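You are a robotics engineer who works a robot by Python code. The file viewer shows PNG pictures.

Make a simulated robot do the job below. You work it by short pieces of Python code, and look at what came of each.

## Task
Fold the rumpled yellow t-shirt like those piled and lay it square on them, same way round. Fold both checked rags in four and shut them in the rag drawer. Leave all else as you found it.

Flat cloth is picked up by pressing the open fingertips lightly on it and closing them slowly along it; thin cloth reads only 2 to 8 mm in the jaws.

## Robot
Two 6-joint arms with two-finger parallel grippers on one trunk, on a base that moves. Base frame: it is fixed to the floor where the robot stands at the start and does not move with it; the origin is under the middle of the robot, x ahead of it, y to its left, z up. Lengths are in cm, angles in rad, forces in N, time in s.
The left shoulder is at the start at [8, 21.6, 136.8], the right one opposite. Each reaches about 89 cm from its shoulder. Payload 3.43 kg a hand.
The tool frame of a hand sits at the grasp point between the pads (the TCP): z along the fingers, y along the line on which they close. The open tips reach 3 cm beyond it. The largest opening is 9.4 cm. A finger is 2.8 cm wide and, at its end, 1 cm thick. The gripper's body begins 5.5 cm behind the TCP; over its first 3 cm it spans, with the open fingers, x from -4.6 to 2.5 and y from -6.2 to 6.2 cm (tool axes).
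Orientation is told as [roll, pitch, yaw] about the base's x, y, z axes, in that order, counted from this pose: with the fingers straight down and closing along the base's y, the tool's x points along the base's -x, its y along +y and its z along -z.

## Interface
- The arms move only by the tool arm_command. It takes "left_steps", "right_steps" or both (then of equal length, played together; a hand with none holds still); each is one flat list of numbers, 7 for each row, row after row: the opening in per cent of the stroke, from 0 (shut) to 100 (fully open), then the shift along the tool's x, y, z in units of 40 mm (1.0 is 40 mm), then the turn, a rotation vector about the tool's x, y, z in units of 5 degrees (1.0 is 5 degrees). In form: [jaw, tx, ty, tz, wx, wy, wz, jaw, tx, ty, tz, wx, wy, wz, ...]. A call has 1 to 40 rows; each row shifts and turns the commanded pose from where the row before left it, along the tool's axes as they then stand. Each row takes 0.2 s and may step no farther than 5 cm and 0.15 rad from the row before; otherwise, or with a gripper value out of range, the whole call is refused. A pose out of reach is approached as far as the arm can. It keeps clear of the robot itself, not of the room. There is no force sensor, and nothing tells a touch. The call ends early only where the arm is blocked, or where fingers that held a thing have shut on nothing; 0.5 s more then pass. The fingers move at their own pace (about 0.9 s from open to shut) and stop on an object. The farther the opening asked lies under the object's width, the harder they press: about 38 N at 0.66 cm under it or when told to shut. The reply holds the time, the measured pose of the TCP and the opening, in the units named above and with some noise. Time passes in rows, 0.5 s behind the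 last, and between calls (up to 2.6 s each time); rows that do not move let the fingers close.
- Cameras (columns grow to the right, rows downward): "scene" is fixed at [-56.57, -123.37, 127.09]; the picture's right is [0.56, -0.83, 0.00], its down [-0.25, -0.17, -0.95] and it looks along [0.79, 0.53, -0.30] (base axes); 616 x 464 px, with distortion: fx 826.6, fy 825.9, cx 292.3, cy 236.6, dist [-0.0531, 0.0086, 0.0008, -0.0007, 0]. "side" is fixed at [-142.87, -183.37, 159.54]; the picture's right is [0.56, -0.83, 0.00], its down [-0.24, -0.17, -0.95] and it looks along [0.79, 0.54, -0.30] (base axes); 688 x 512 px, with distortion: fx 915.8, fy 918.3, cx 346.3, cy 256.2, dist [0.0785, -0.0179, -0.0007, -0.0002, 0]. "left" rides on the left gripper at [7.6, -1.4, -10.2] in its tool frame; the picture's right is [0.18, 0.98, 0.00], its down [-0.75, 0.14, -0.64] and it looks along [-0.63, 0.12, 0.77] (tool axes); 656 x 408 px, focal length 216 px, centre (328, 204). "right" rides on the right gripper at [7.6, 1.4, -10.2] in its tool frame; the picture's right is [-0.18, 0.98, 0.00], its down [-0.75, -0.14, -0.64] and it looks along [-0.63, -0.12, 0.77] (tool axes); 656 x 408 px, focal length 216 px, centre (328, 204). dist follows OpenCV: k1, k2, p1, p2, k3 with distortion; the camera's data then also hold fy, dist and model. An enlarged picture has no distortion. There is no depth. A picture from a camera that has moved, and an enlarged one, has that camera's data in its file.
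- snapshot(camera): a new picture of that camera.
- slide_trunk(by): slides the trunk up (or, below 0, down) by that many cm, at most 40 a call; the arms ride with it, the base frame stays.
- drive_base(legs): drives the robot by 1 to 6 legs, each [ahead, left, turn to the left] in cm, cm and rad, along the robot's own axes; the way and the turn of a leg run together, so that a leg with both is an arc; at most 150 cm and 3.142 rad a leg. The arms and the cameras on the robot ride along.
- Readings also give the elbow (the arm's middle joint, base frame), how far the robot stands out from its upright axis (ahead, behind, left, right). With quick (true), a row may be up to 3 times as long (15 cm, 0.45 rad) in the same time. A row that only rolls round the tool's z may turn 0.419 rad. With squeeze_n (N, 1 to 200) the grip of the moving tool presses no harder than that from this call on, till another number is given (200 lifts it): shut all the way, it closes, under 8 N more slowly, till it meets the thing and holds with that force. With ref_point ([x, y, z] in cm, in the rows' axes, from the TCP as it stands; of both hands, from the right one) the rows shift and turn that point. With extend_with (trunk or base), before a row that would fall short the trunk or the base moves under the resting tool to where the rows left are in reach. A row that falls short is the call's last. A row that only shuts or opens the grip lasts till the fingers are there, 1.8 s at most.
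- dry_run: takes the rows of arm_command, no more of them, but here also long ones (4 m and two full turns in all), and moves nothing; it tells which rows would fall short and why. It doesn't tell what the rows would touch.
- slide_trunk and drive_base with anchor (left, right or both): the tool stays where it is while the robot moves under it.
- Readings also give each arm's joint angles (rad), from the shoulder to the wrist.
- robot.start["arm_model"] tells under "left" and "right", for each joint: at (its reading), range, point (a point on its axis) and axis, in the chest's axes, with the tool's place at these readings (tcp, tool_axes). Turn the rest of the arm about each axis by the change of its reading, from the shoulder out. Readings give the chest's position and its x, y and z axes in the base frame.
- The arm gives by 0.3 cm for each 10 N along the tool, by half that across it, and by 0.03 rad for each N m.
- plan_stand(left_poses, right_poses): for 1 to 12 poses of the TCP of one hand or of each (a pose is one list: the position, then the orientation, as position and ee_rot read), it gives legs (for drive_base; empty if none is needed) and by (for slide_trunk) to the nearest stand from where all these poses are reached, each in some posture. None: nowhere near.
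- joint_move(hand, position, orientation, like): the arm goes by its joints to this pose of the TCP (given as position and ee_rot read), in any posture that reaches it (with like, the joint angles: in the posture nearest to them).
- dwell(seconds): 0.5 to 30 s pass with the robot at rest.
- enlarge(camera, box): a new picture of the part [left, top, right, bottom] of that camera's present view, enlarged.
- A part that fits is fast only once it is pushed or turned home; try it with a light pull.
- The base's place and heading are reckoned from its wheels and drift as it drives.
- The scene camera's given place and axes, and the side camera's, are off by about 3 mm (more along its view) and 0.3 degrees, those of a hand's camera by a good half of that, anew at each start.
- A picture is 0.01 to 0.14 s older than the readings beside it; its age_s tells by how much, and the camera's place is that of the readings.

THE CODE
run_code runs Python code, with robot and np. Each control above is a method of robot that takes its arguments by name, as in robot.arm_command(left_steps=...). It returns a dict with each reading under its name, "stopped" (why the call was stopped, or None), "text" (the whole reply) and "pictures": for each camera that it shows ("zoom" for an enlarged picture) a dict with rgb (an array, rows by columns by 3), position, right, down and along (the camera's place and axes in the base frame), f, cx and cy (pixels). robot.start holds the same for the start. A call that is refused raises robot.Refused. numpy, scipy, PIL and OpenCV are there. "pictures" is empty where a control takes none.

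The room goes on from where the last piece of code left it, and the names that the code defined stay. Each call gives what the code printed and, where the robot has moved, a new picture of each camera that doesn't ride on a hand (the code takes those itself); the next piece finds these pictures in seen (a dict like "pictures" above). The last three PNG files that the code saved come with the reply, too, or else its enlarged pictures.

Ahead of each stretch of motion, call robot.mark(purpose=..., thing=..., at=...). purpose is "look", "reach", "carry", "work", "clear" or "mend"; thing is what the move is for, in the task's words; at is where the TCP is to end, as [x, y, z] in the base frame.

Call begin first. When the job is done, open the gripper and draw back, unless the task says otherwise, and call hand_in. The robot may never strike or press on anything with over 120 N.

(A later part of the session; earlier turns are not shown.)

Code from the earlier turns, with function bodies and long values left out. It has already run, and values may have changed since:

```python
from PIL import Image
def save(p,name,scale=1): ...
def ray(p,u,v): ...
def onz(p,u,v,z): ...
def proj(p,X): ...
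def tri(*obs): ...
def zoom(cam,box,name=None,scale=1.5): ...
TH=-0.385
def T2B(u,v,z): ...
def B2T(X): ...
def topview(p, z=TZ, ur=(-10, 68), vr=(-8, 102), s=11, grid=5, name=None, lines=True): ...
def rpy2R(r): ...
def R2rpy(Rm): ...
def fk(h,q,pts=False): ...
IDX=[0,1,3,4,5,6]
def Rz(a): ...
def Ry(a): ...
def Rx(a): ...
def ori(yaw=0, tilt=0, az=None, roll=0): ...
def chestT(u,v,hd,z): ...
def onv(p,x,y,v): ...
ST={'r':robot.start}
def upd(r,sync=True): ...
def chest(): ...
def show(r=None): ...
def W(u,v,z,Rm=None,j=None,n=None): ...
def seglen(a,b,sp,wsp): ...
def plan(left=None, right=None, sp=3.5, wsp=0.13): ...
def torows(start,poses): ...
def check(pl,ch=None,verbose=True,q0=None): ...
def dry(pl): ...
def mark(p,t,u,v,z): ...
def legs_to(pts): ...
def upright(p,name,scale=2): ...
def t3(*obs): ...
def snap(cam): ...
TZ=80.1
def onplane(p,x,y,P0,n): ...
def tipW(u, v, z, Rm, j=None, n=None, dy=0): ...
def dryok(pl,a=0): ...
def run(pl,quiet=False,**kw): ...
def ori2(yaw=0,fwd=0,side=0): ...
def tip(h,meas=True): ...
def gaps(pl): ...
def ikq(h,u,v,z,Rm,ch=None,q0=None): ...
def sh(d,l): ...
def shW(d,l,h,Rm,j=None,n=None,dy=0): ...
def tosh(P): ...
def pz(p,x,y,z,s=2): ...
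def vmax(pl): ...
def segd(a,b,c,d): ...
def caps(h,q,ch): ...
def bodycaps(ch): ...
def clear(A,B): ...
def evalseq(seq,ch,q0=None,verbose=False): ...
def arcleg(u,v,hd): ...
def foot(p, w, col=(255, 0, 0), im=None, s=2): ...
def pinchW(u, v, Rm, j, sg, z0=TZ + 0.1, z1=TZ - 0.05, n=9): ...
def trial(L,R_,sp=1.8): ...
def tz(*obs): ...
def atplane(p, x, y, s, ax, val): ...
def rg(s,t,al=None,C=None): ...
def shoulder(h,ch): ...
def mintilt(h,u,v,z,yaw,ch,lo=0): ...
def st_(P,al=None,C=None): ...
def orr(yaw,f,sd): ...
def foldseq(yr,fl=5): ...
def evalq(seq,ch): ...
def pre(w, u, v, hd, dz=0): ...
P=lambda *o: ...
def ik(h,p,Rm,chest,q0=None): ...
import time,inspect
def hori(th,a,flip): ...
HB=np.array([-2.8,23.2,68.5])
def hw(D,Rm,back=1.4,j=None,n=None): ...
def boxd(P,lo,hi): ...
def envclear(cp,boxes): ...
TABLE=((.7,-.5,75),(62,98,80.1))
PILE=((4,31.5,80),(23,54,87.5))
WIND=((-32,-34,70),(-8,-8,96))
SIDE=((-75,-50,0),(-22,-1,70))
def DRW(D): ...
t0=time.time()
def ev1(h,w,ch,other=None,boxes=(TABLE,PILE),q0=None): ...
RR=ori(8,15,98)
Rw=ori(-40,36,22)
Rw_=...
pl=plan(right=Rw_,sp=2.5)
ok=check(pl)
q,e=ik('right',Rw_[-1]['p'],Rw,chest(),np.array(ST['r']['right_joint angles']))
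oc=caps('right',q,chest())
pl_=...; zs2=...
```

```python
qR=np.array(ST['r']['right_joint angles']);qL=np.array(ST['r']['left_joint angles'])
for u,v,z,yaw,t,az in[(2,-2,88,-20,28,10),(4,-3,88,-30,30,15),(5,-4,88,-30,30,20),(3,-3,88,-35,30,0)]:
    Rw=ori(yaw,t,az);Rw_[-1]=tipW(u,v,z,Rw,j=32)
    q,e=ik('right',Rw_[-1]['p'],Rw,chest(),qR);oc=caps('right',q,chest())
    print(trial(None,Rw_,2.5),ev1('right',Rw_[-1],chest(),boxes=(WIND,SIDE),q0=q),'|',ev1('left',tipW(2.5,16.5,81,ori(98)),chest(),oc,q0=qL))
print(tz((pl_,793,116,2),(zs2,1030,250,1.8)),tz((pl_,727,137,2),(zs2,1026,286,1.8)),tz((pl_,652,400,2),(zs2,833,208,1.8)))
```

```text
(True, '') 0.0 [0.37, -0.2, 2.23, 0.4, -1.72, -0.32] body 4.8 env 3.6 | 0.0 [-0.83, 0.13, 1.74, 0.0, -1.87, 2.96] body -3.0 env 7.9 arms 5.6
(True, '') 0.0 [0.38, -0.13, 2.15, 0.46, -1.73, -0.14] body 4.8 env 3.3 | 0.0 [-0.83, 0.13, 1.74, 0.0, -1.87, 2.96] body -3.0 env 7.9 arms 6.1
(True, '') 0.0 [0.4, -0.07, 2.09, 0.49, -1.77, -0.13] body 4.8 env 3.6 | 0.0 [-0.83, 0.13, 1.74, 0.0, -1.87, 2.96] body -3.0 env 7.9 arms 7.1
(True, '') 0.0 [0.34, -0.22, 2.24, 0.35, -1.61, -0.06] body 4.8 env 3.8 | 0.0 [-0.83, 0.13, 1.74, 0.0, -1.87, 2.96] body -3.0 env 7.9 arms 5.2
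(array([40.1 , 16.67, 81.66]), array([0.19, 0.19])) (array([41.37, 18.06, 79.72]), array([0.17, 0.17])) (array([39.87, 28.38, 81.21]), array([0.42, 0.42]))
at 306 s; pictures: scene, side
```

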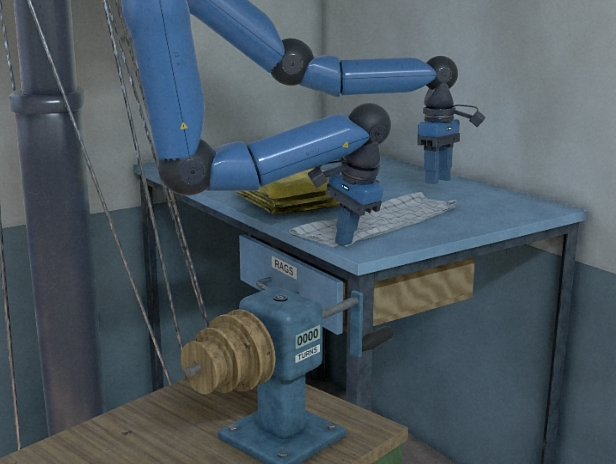

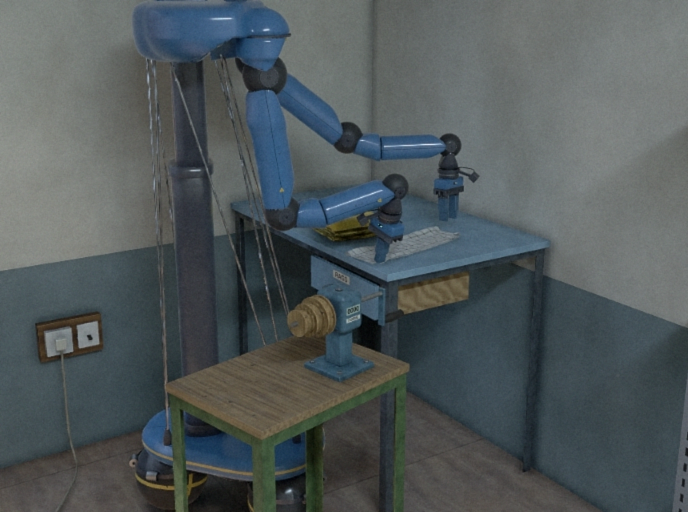

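```python
Rw=ori(-30,30,20);Rw_[-1]=tipW(5,-4,88,Rw,j=32)
pl=plan(right=Rw_,sp=2.5)
if check(pl):
    mark('mend','white checked rag',3.6,-4.5,90.6)
    run(pl)
    pr=snap('right');pl_=snap('left');save(pr,'a.png',2)
    topview(pl_,TZ+.3,(14,50),(8,38),28,2,'b.png')
    zs2=zoom('scene',[270,170,470,290],'c.png',1.8)
```

```text
right 15 rows; bad [] .. [] maxjump 0.08 qmin [-0.12 -0.11  1.85  0.25 -1.97 -0.36] qmax [ 0.4  -0.    2.1   0.49 -1.77 -0.13] elbow zmin 98.0 umin -28.0
left uvz [41.79 23.91 87.41] rpy [  0.9   2.3 103.9] w 3.92 q [-0.1   0.76  0.    0.84  0.04 -1.58  2.33] elbow [ 14.  40. 111.]
right uvz [ 3.53 -4.55 90.55] rpy [ 23.8 -18.7 -34.3] w 3.0 q [ 0.4  -0.07  0.    2.09  0.48 -1.77 -0.13] elbow [-27.  14.  98.]
t 309.2 stopped None base [-25.9  37.8] -23.8 chest z 134.28
at 309 s; pictures: scene, side, a.png, b.png, c.png
```

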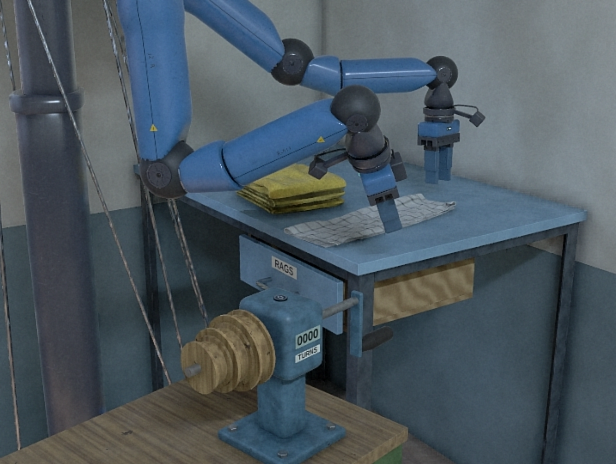

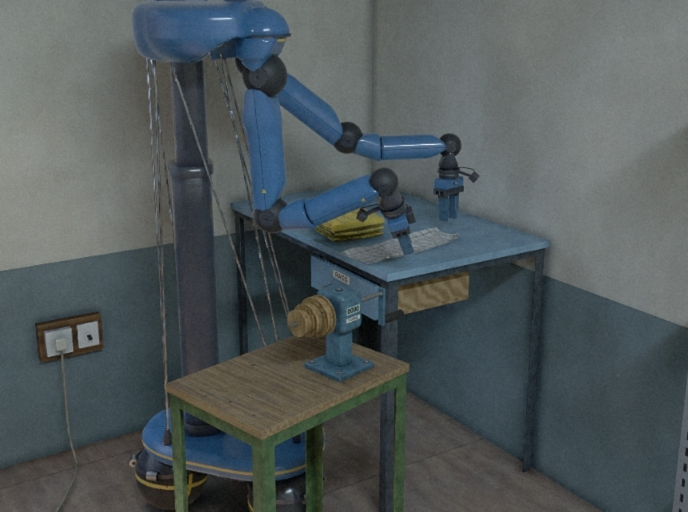

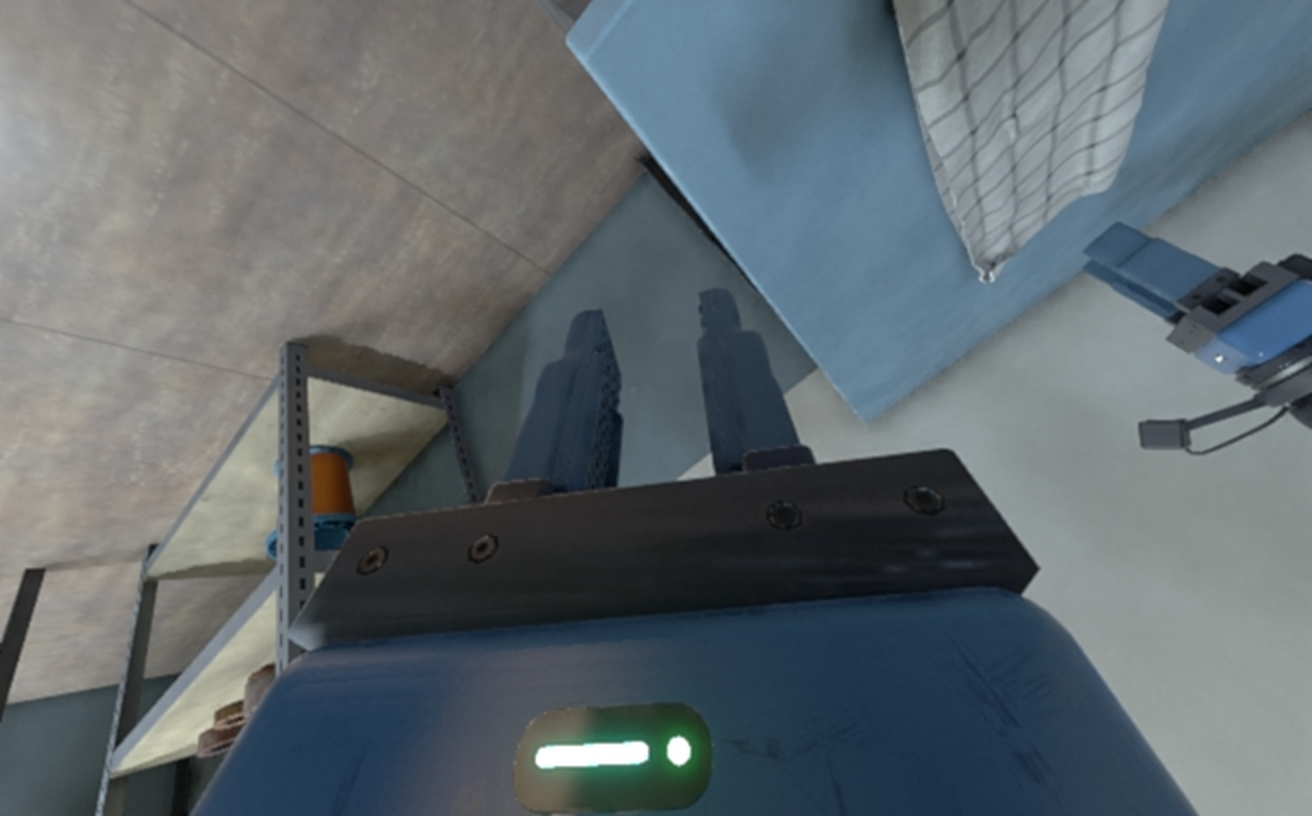

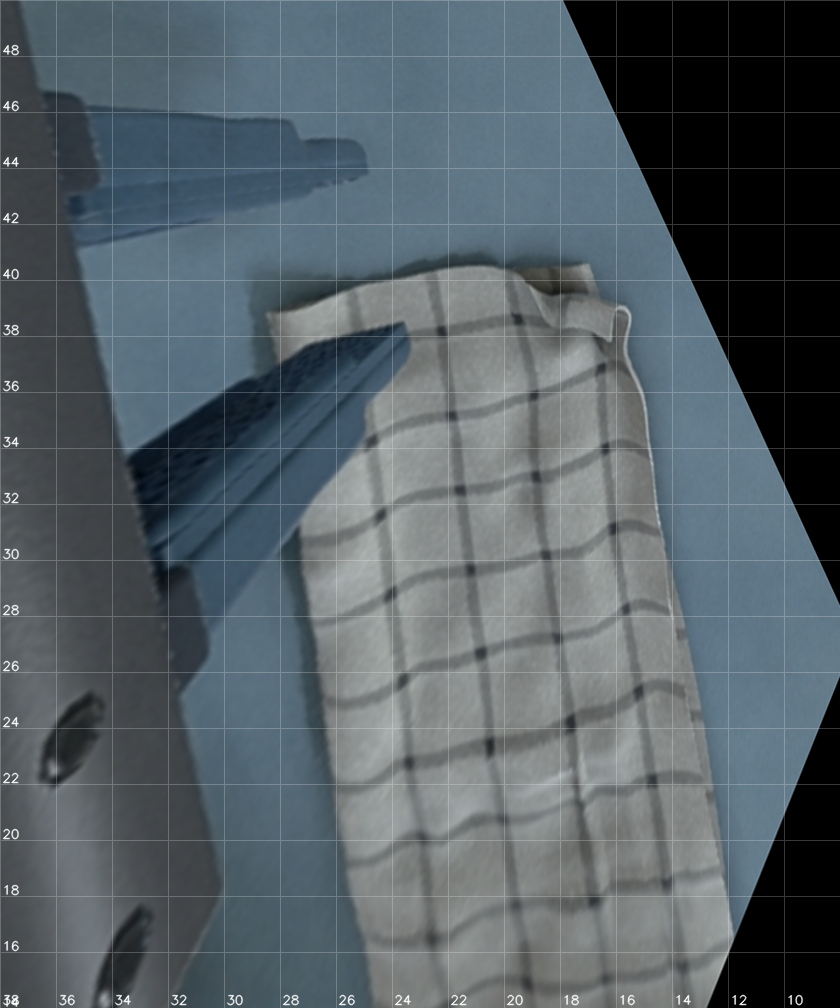

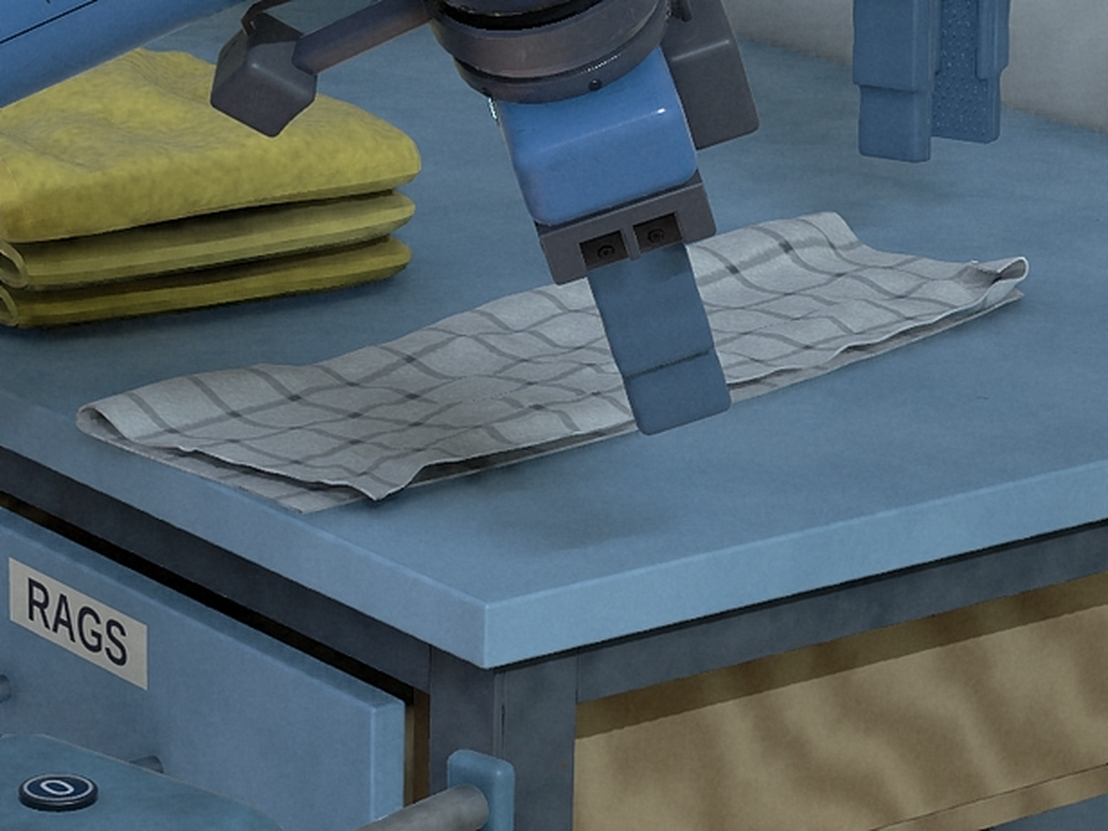

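```python
print('lower corner',pz(zs2,305,513,79.7,1.8),'upper',pz(zs2,378,500,79.9,1.8),'fold bottom',pz(zs2,85,432,79.7,1.8),'fold mid',pz(zs2,79,418,80.2,1.8))
print('far lower',pz(zs2,1023,296,79.7,1.8),'far fold',pz(zs2,833,212,81.2,1.8))
AL=8.;CC=np.array([20.,19.5])
Rp=ori(98,5,188)
print('y axis',(Rz(-TH)@Rp[:,1]).round(2),'z',(Rz(-TH)@Rp[:,2]).round(2))
pw=pinchW(39.9,22.7,Rp,42,1,TZ+.12,TZ-.02)
im=foot(pl_,pw[0]);im=foot(pl_,pw[1],(0,255,0),im)
Image.fromarray(im[50:550,450:1150]).resize((1400,1000),Image.LANCZOS).save('a.png')
zl=zoom('left',[280,30,480,230],'b.png',1.8)
```

```text
lower corner [ 1.  10.9 79.7] upper [ 3.5 10.2 79.9] fold bottom [-0.1 22.6 79.7] fold mid [-0.2 22.8 80.2]
far lower [40.2 17.3 79.7] far fold [39.  26.9 81.2]
y axis [-0.99 -0.14  0.09] z [-0.09 -0.01 -1.  ]
at 309 s; pictures: a.png, b.png
```

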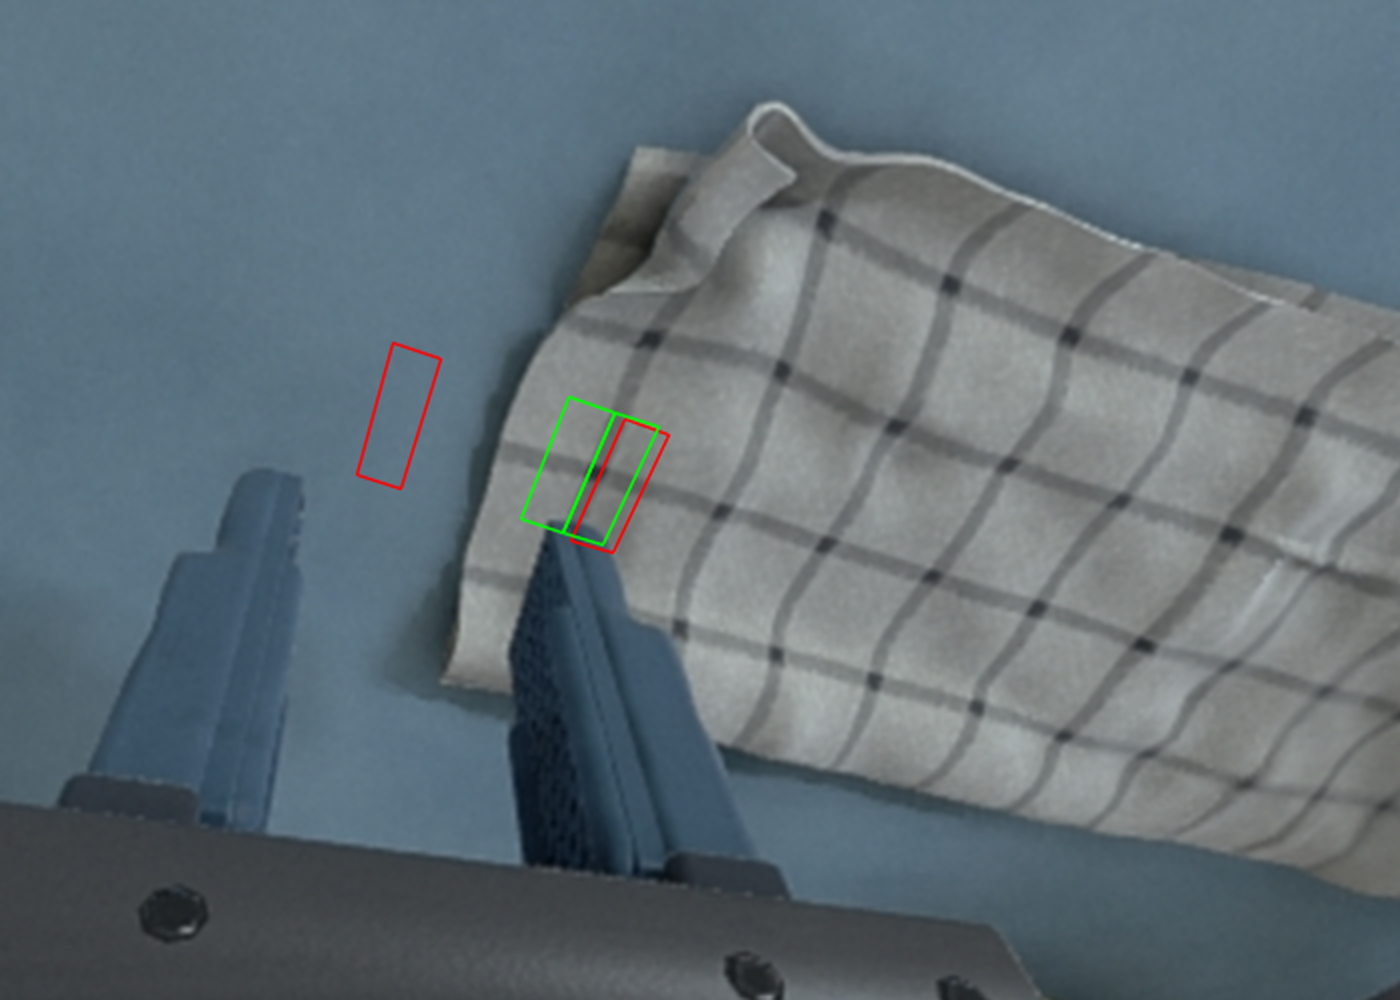

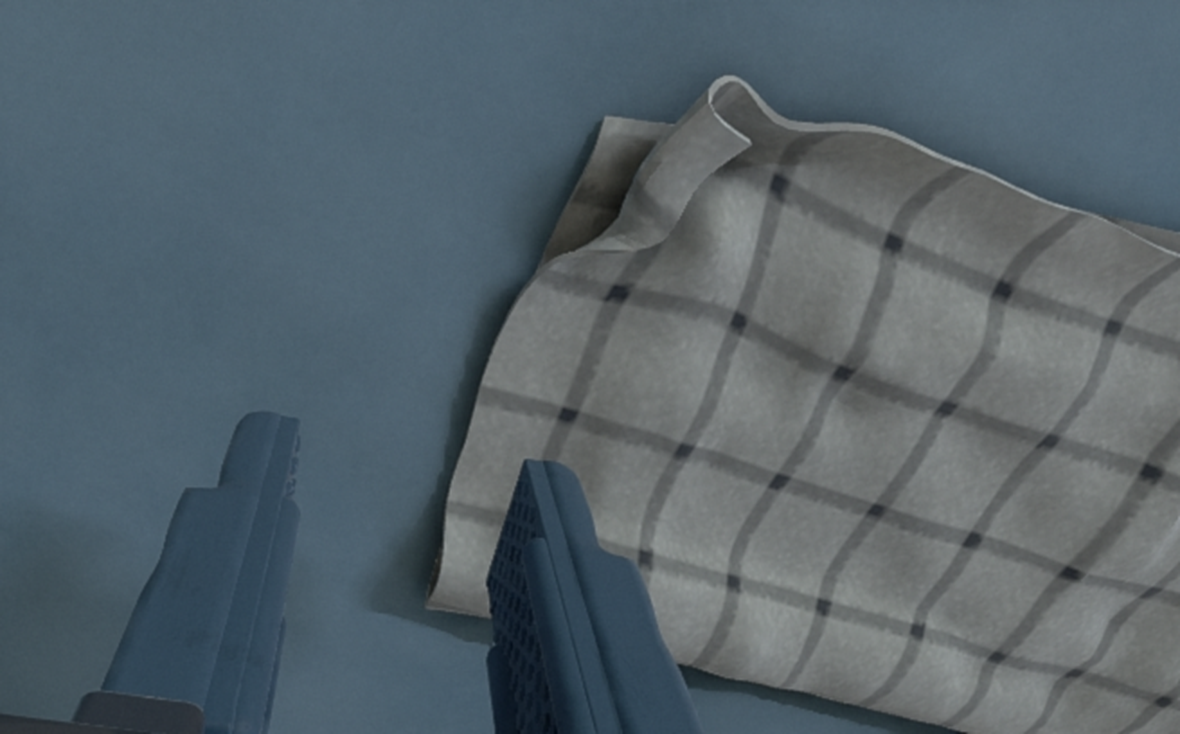

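```python
Rp=ori(98,5,188)
pw=pinchW(39.55,22.3,Rp,43,1,TZ+.12,TZ+.0)
print('outer tip z at press',B2T(pw[0]['p']+Rp@np.array([0,-43*.047,3])).round(2),'inner',B2T(pw[0]['p']+Rp@np.array([0,43*.047,3])).round(2))
F0=B2T(pw[1]['p']+3*Rp[:,2]);F1=np.array([3.2,16.9,0])
Lp=[tipW(39.7,22.4,TZ+1.8,Rp,j=43),dict(pw[0],n=3),dict(p=None,R=None,j=None,n=1),pw[1],dict(p=None,R=None,j=0,n=2)]
def arcw(tl=10,yl=95,azl=-10):
    o=[]
    for x,h,yaw,t,az in[(.03,2,98,0,0),(.12,6,98,4,0),(.28,11,98,10,-5),(.45,13.5,97,16,-10),(.6,12.8,97,18,-12),(.78,8.5,96,15,-12),(.92,4,yl,tl+1,azl),(1,1.4,yl,tl,azl)]:
        P=F0+(F1-F0)*x;o.append(tipW(P[0],P[1],TZ+h,ori(yaw,t,az),j=0))
    return o
for a in[(10,95,-10),(6,96,-10),(14,94,-20)]:
    A=arcw(*a);print(a,trial([pw[1]]+A+[tipW(1.2,16.6,81.6,ori(a[1],a[0]-6,a[2]))],None,3.5));check(plan(left=Lp+A,sp=2.5))
```

```text
outer tip z at press [41.54 22.58 80.04] inner [37.56 22.02 80.4 ]
(10, 95, -10) (True, '')
left 39 rows; bad [] .. [] maxjump 0.29 qmin [-0.91  0.07  0.49 -0.25 -1.98  2.25] qmax [-0.11  0.87  1.98  0.06 -1.43  2.94] elbow zmin 98.0 umin -8.0
(6, 96, -10) (True, '')
left 39 rows; bad [] .. [] maxjump 0.29 qmin [-0.87  0.09  0.49 -0.25 -1.98  2.25] qmax [-0.11  0.87  1.98  0.06 -1.43  2.94] elbow zmin 99.0 umin -8.0
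(14, 94, -20) (True, '')
left 39 rows; bad [] .. [] maxjump 0.29 qmin [-0.94  0.03  0.49 -0.25 -1.98  2.25] qmax [-0.11  0.87  1.98  0.06 -1.43  2.94] elbow zmin 98.0 umin -9.0
at 309 s; pictures: scene, side
```

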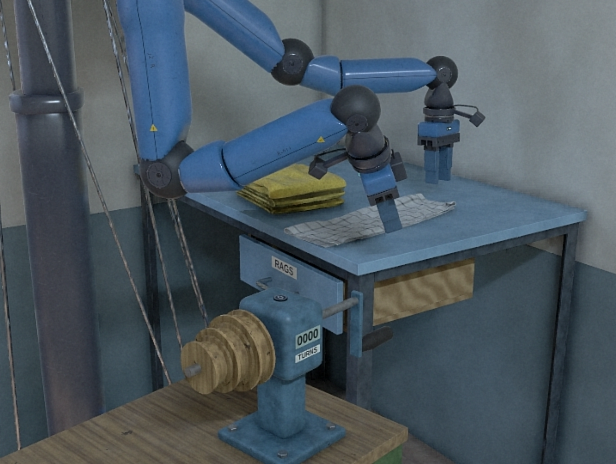

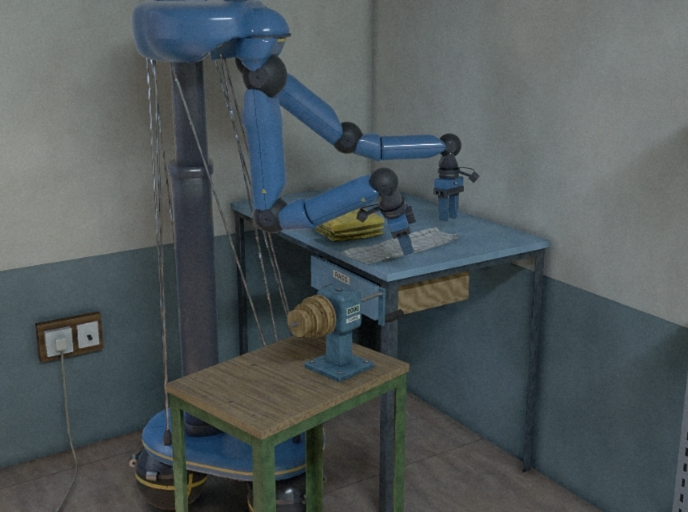

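```python
Rp=ori(98,6,188)
pw=pinchW(39.55,22.3,Rp,43,1,TZ+.1,TZ-.1)
F0=B2T(pw[1]['p']+3*Rp[:,2])
A=arcw(10,95,-10)
Lp=[tipW(39.7,22.4,TZ+1.8,Rp,j=43),dict(pw[0],n=3),dict(p=None,R=None,j=None,n=1),pw[1],dict(p=None,R=None,j=0,n=2)]
mark('reach','white checked rag',38,22,83)
pl=plan(left=Lp,sp=2.5)
if check(pl) and run(pl):
    w=ST['r']['left_opening'] if 'left_opening' in ST['r'] else None
    print([k for k in ST['r'].keys()])
    zl=zoom('left',[250,60,450,240],'a.png',1.8)
    zs2=zoom('scene',[380,160,480,230],'b.png',1.8)
```

```text
left 17 rows; bad [] .. [] maxjump 0.16 qmin [-0.15  0.79  0.41  0.05 -1.56  2.24] qmax [-0.11  0.91  0.72  0.07 -1.4   2.29] elbow zmin 112.0 umin 14.0
left uvz [38.14 21.99 83.2 ] rpy [ 5.6  0.  98.1] w 0.28 q [-0.15  0.79  0.    0.64  0.06 -1.51  2.27] elbow [ 14.  39. 112.]
right uvz [ 3.47 -4.51 90.56] rpy [ 23.7 -18.8 -34.1] w 3.0 q [ 0.4  -0.08  0.    2.09  0.48 -1.77 -0.13] elbow [-27.  14.  98.]
t 312.6 stopped None base [-25.9  37.8] -23.8 chest z 134.28
['stopped', 'text', 't', 'left_position', 'left_ee_rot', 'left_width', 'left_joint angles', 'left_elbow', 'right_position', 'right_ee_rot', 'right_width', 'right_joint angles', 'right_elbow', "left joints allow a turn about the tool's z of", 'trunk travel left (down, up)', 'robot x, y, heading', 'stands out', 'chest position', 'chest axes', 'pictures']
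at 313 s; pictures: scene, side, a.png, b.png
```

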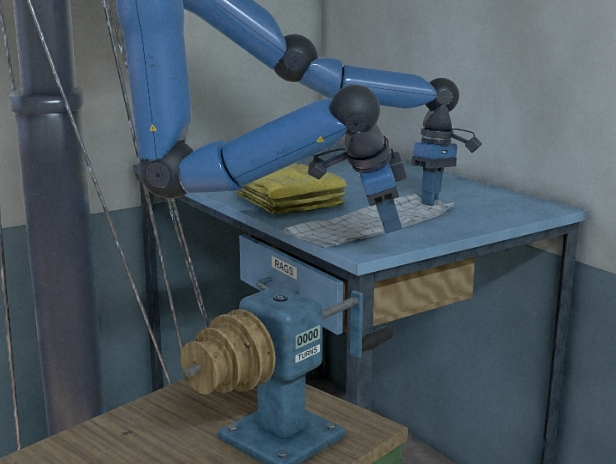

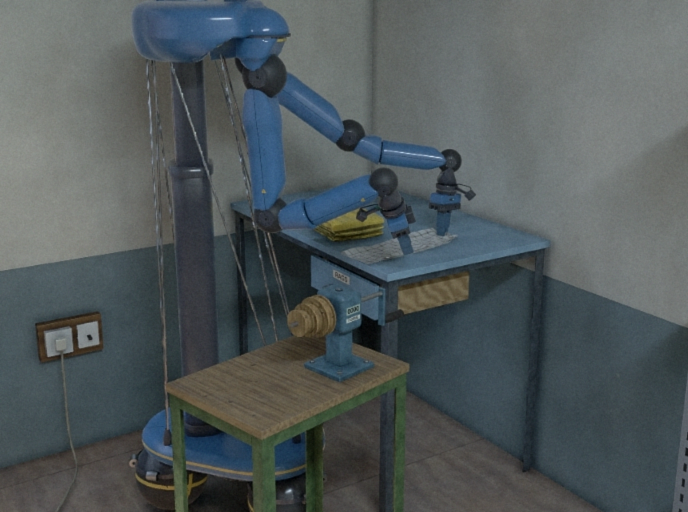

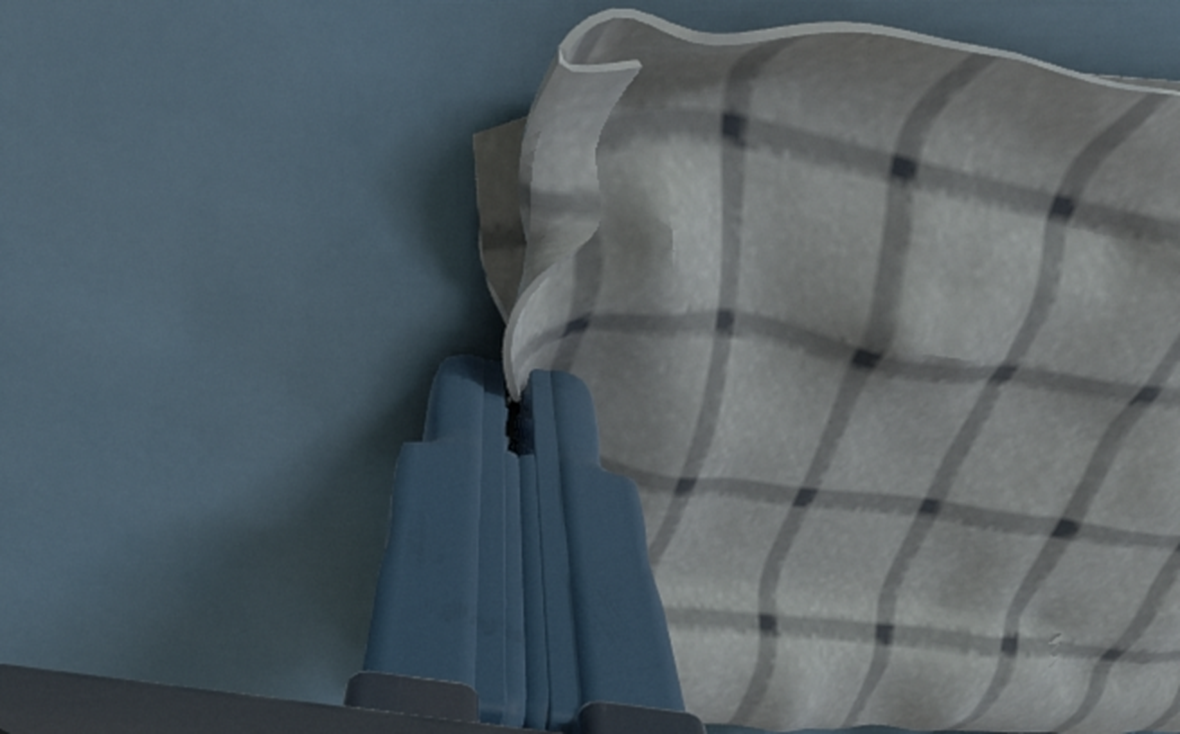

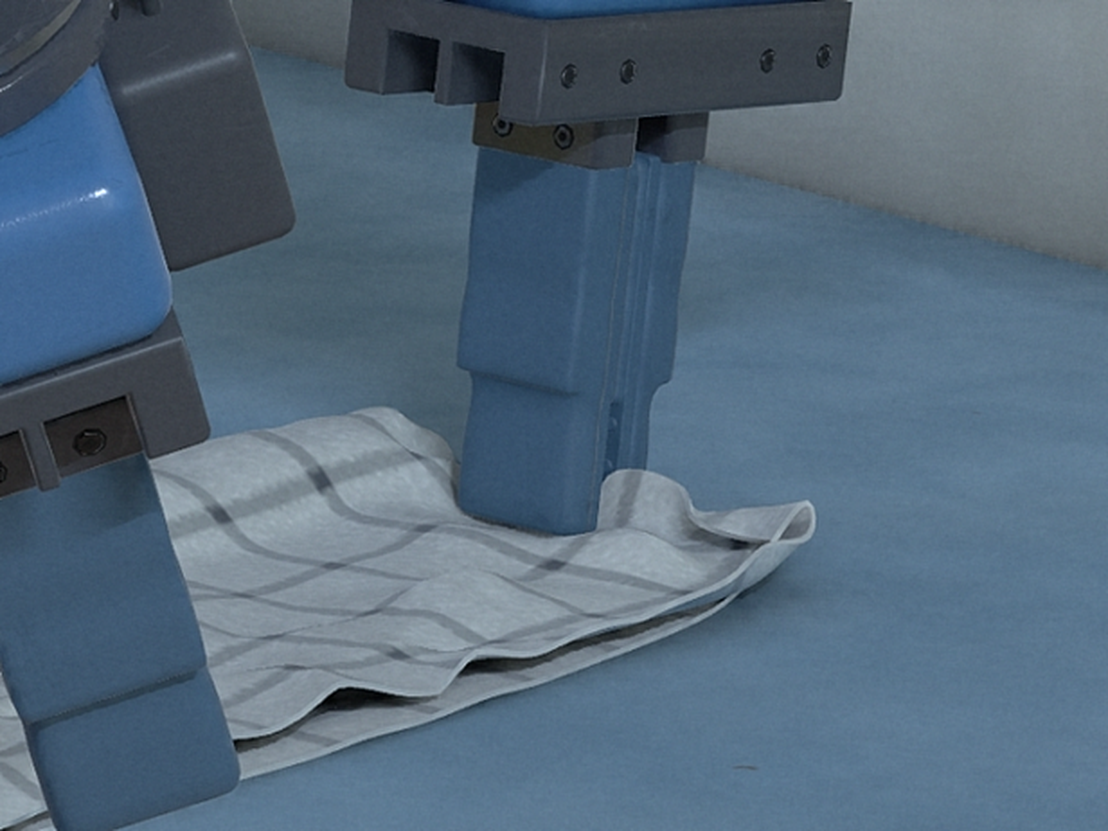

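```python
mark('work','white checked rag',3.2,16.9,84.4)
pl=plan(left=A[:4],sp=2.6)
if check(pl) and run(pl):
    save(snap('left'),'a.png',2)
    zs2=zoom('scene',[270,140,470,290],'b.png',1.8)
    zr=zoom('right',[380,0,656,170],'c.png',1.8)
```

```text
left 10 rows; bad [] .. [] maxjump 0.33 qmin [-0.49  0.3   0.97 -0.2  -1.97  2.32] qmax [-0.19  0.65  1.89  0.   -1.62  2.51] elbow zmin 101.0 umin -1.0
left uvz [21.31 19.84 96.4 ] rpy [-15.4   4.7  96.5] w 0.26 q [-0.5   0.3   0.    1.89 -0.2  -1.97  2.51] elbow [ -1.  43. 101.]
right uvz [ 3.47 -4.53 90.56] rpy [ 23.7 -18.8 -34.1] w 3.0 q [ 0.4  -0.08  0.    2.09  0.48 -1.77 -0.13] elbow [-27.  14.  98.]
t 315.1 stopped None base [-25.9  37.8] -23.8 chest z 134.28
at 317 s; pictures: scene, side, a.png, b.png, c.png
```

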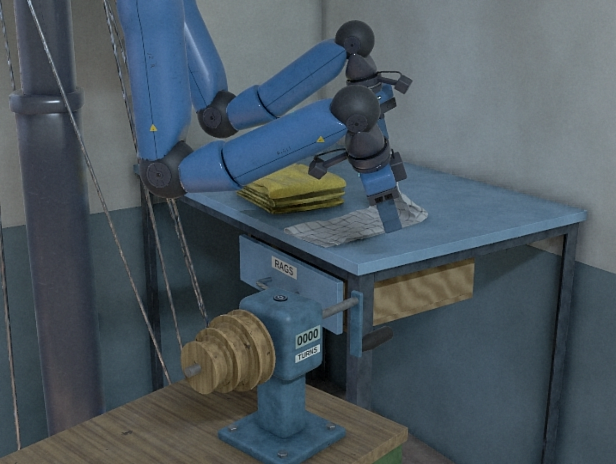

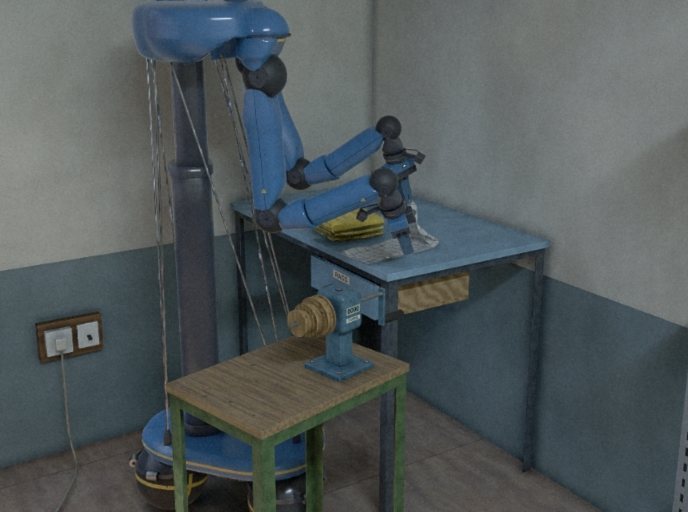

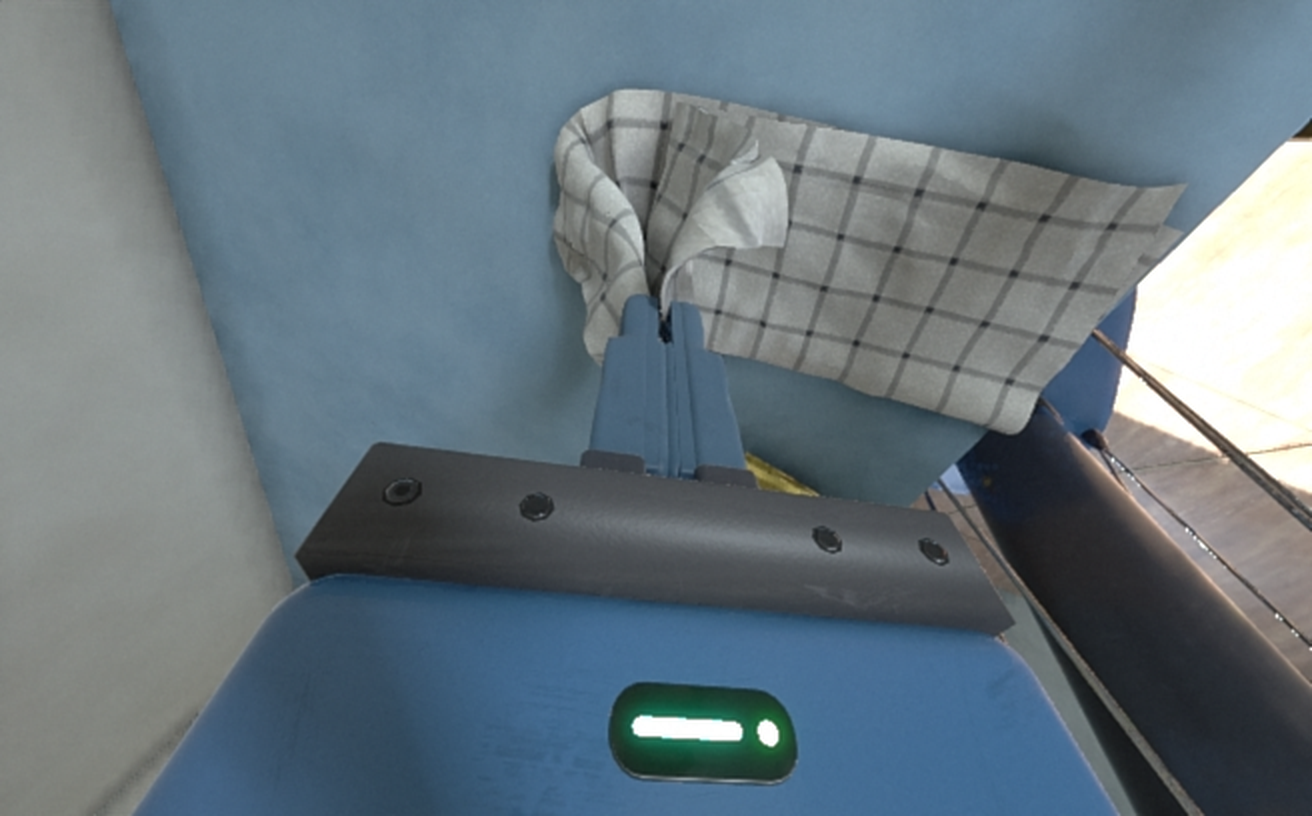

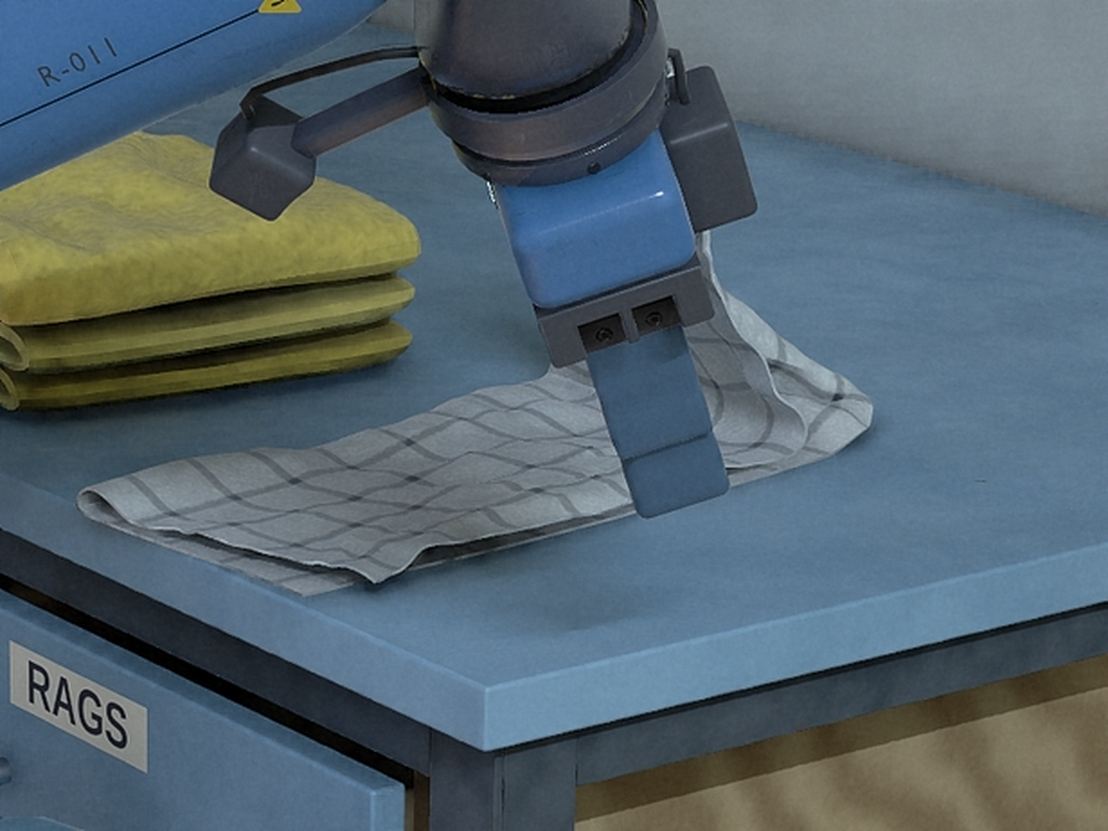

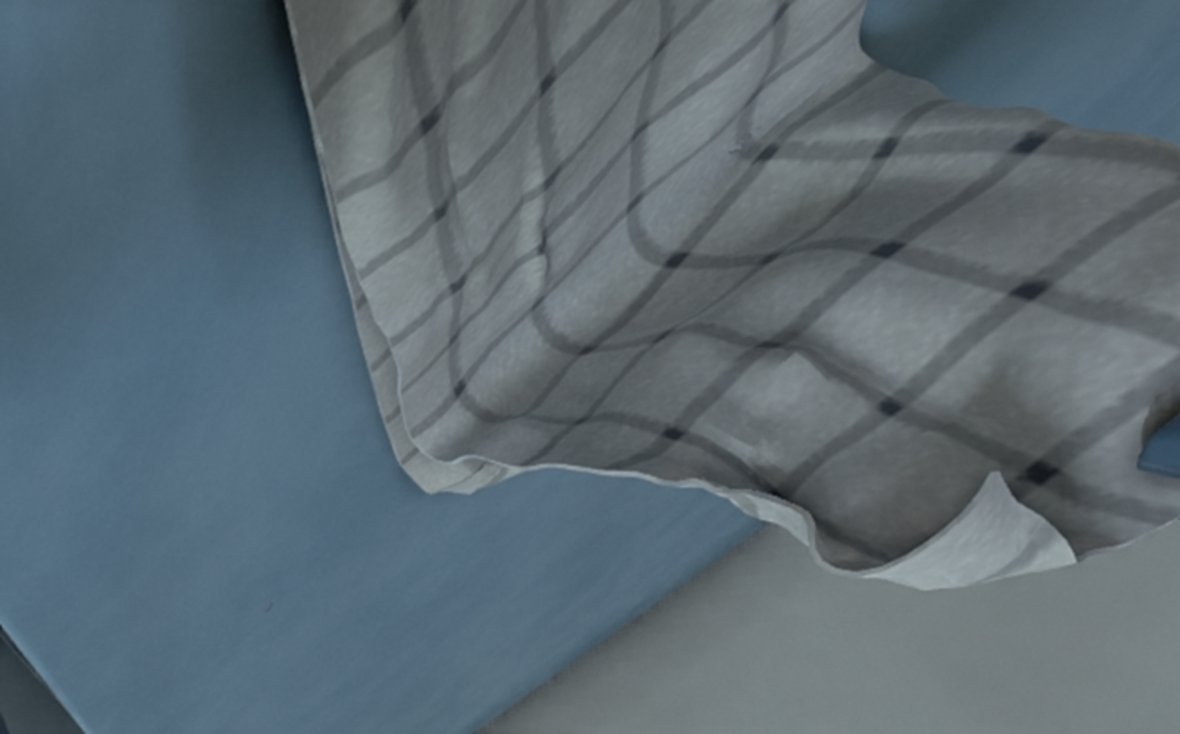

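```python
zl=zoom('left',[250,30,420,190],'a.png',2)
zs3=zoom('scene',[380,160,450,230],'b.png',1.8)
zd=zoom('side',[385,185,460,260],'c.png',1.6)
```

```text
at 317 s; pictures: a.png, b.png, c.png
```

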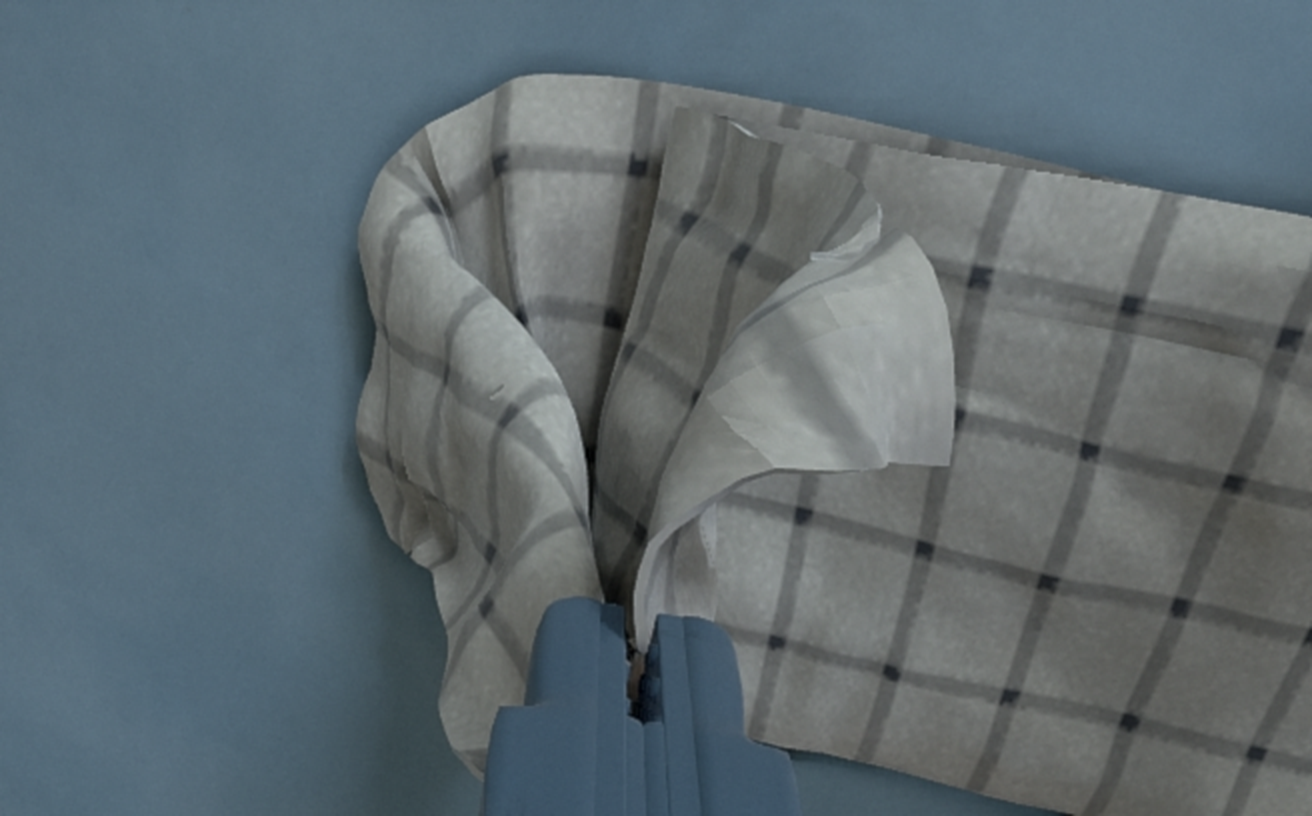

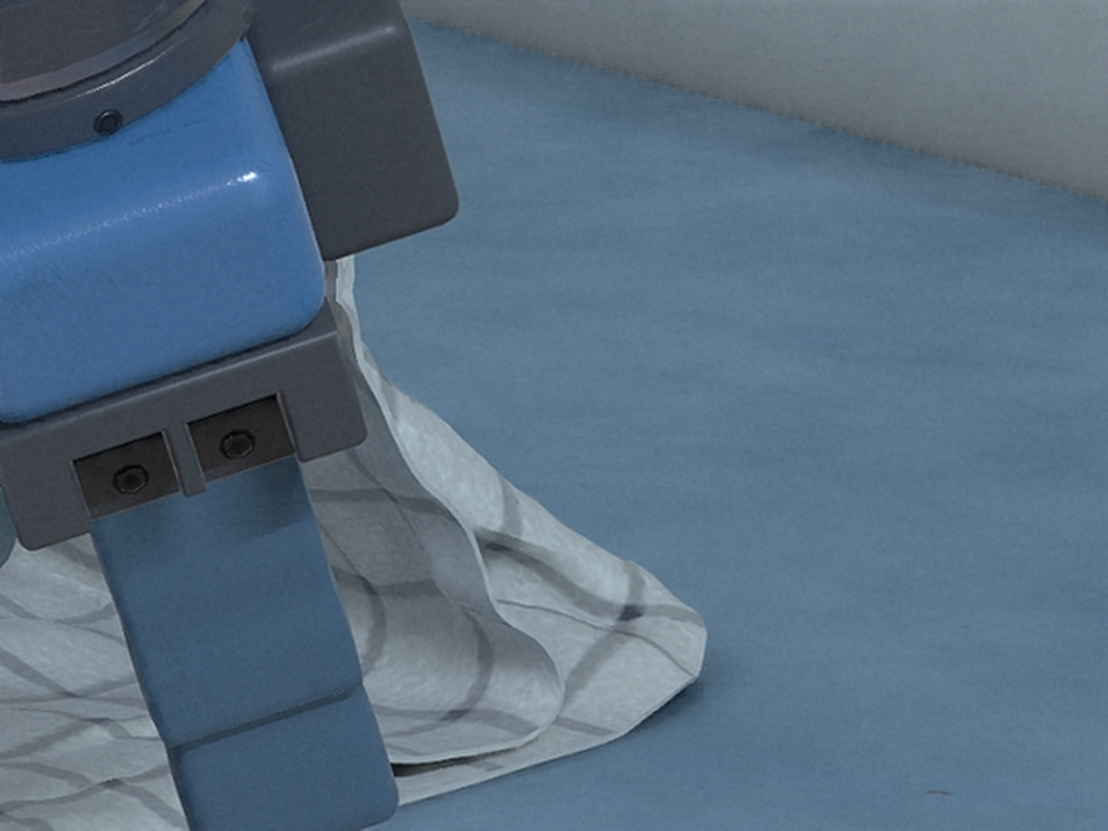

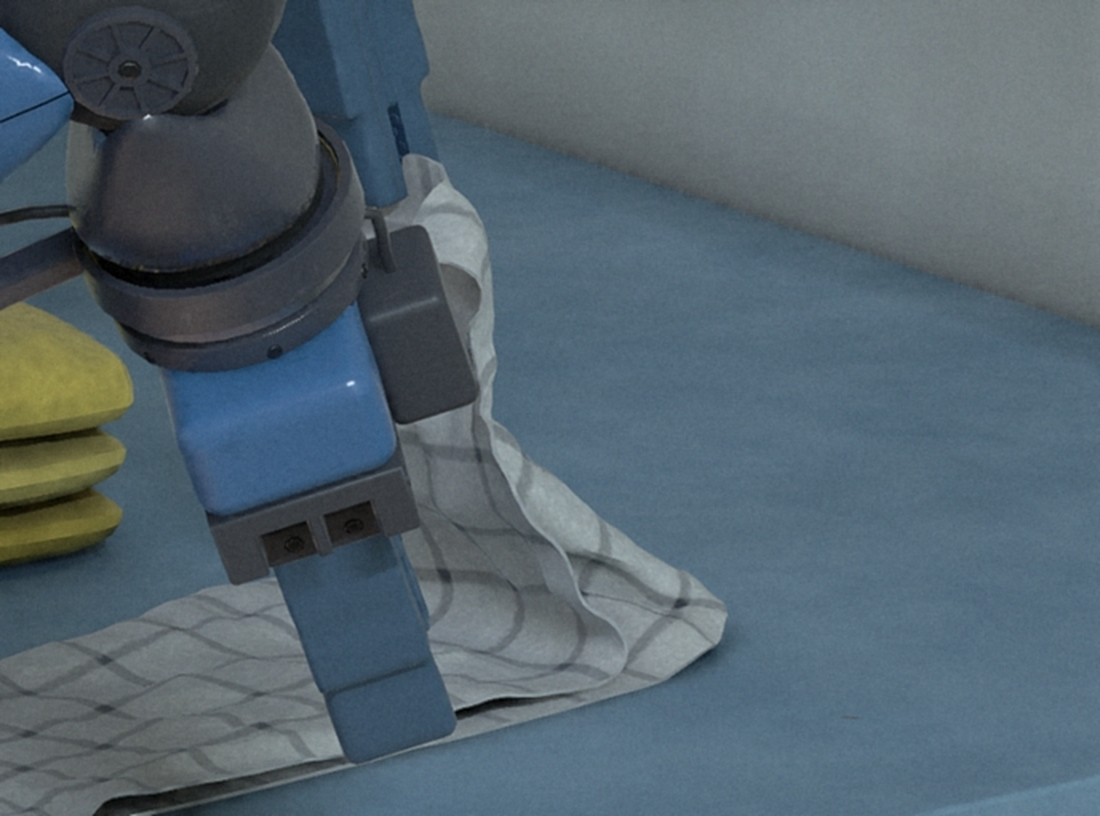

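```python
pl=plan(left=A[4:],sp=2.6)
if check(pl) and run(pl):
    pl_=snap('left');save(pl_,'a.png',2)
    zs2=zoom('scene',[270,170,430,270],'b.png',1.8)
    zr=zoom('right',[380,0,656,170],'c.png',1.8)
```

```text
left 11 rows; bad [] .. [] maxjump 0.05 qmin [-0.91  0.07  1.81 -0.25 -1.97  2.54] qmax [-0.53  0.27  1.98 -0.16 -1.81  2.94] elbow zmin 98.0 umin -8.0
left uvz [ 2.66 16.96 84.24] rpy [-10.    2.5  94.9] w 0.28 q [-0.91  0.07  0.    1.8  -0.17 -1.8   2.94] elbow [-8. 48. 98.]
right uvz [ 3.5  -4.53 90.55] rpy [ 23.7 -18.8 -34.1] w 3.0 q [ 0.4  -0.08  0.    2.09  0.48 -1.77 -0.13] elbow [-27.  14.  98.]
t 319.3 stopped None base [-25.9  37.8] -23.8 chest z 134.28
at 319 s; pictures: scene, side, a.png, b.png, c.png
```

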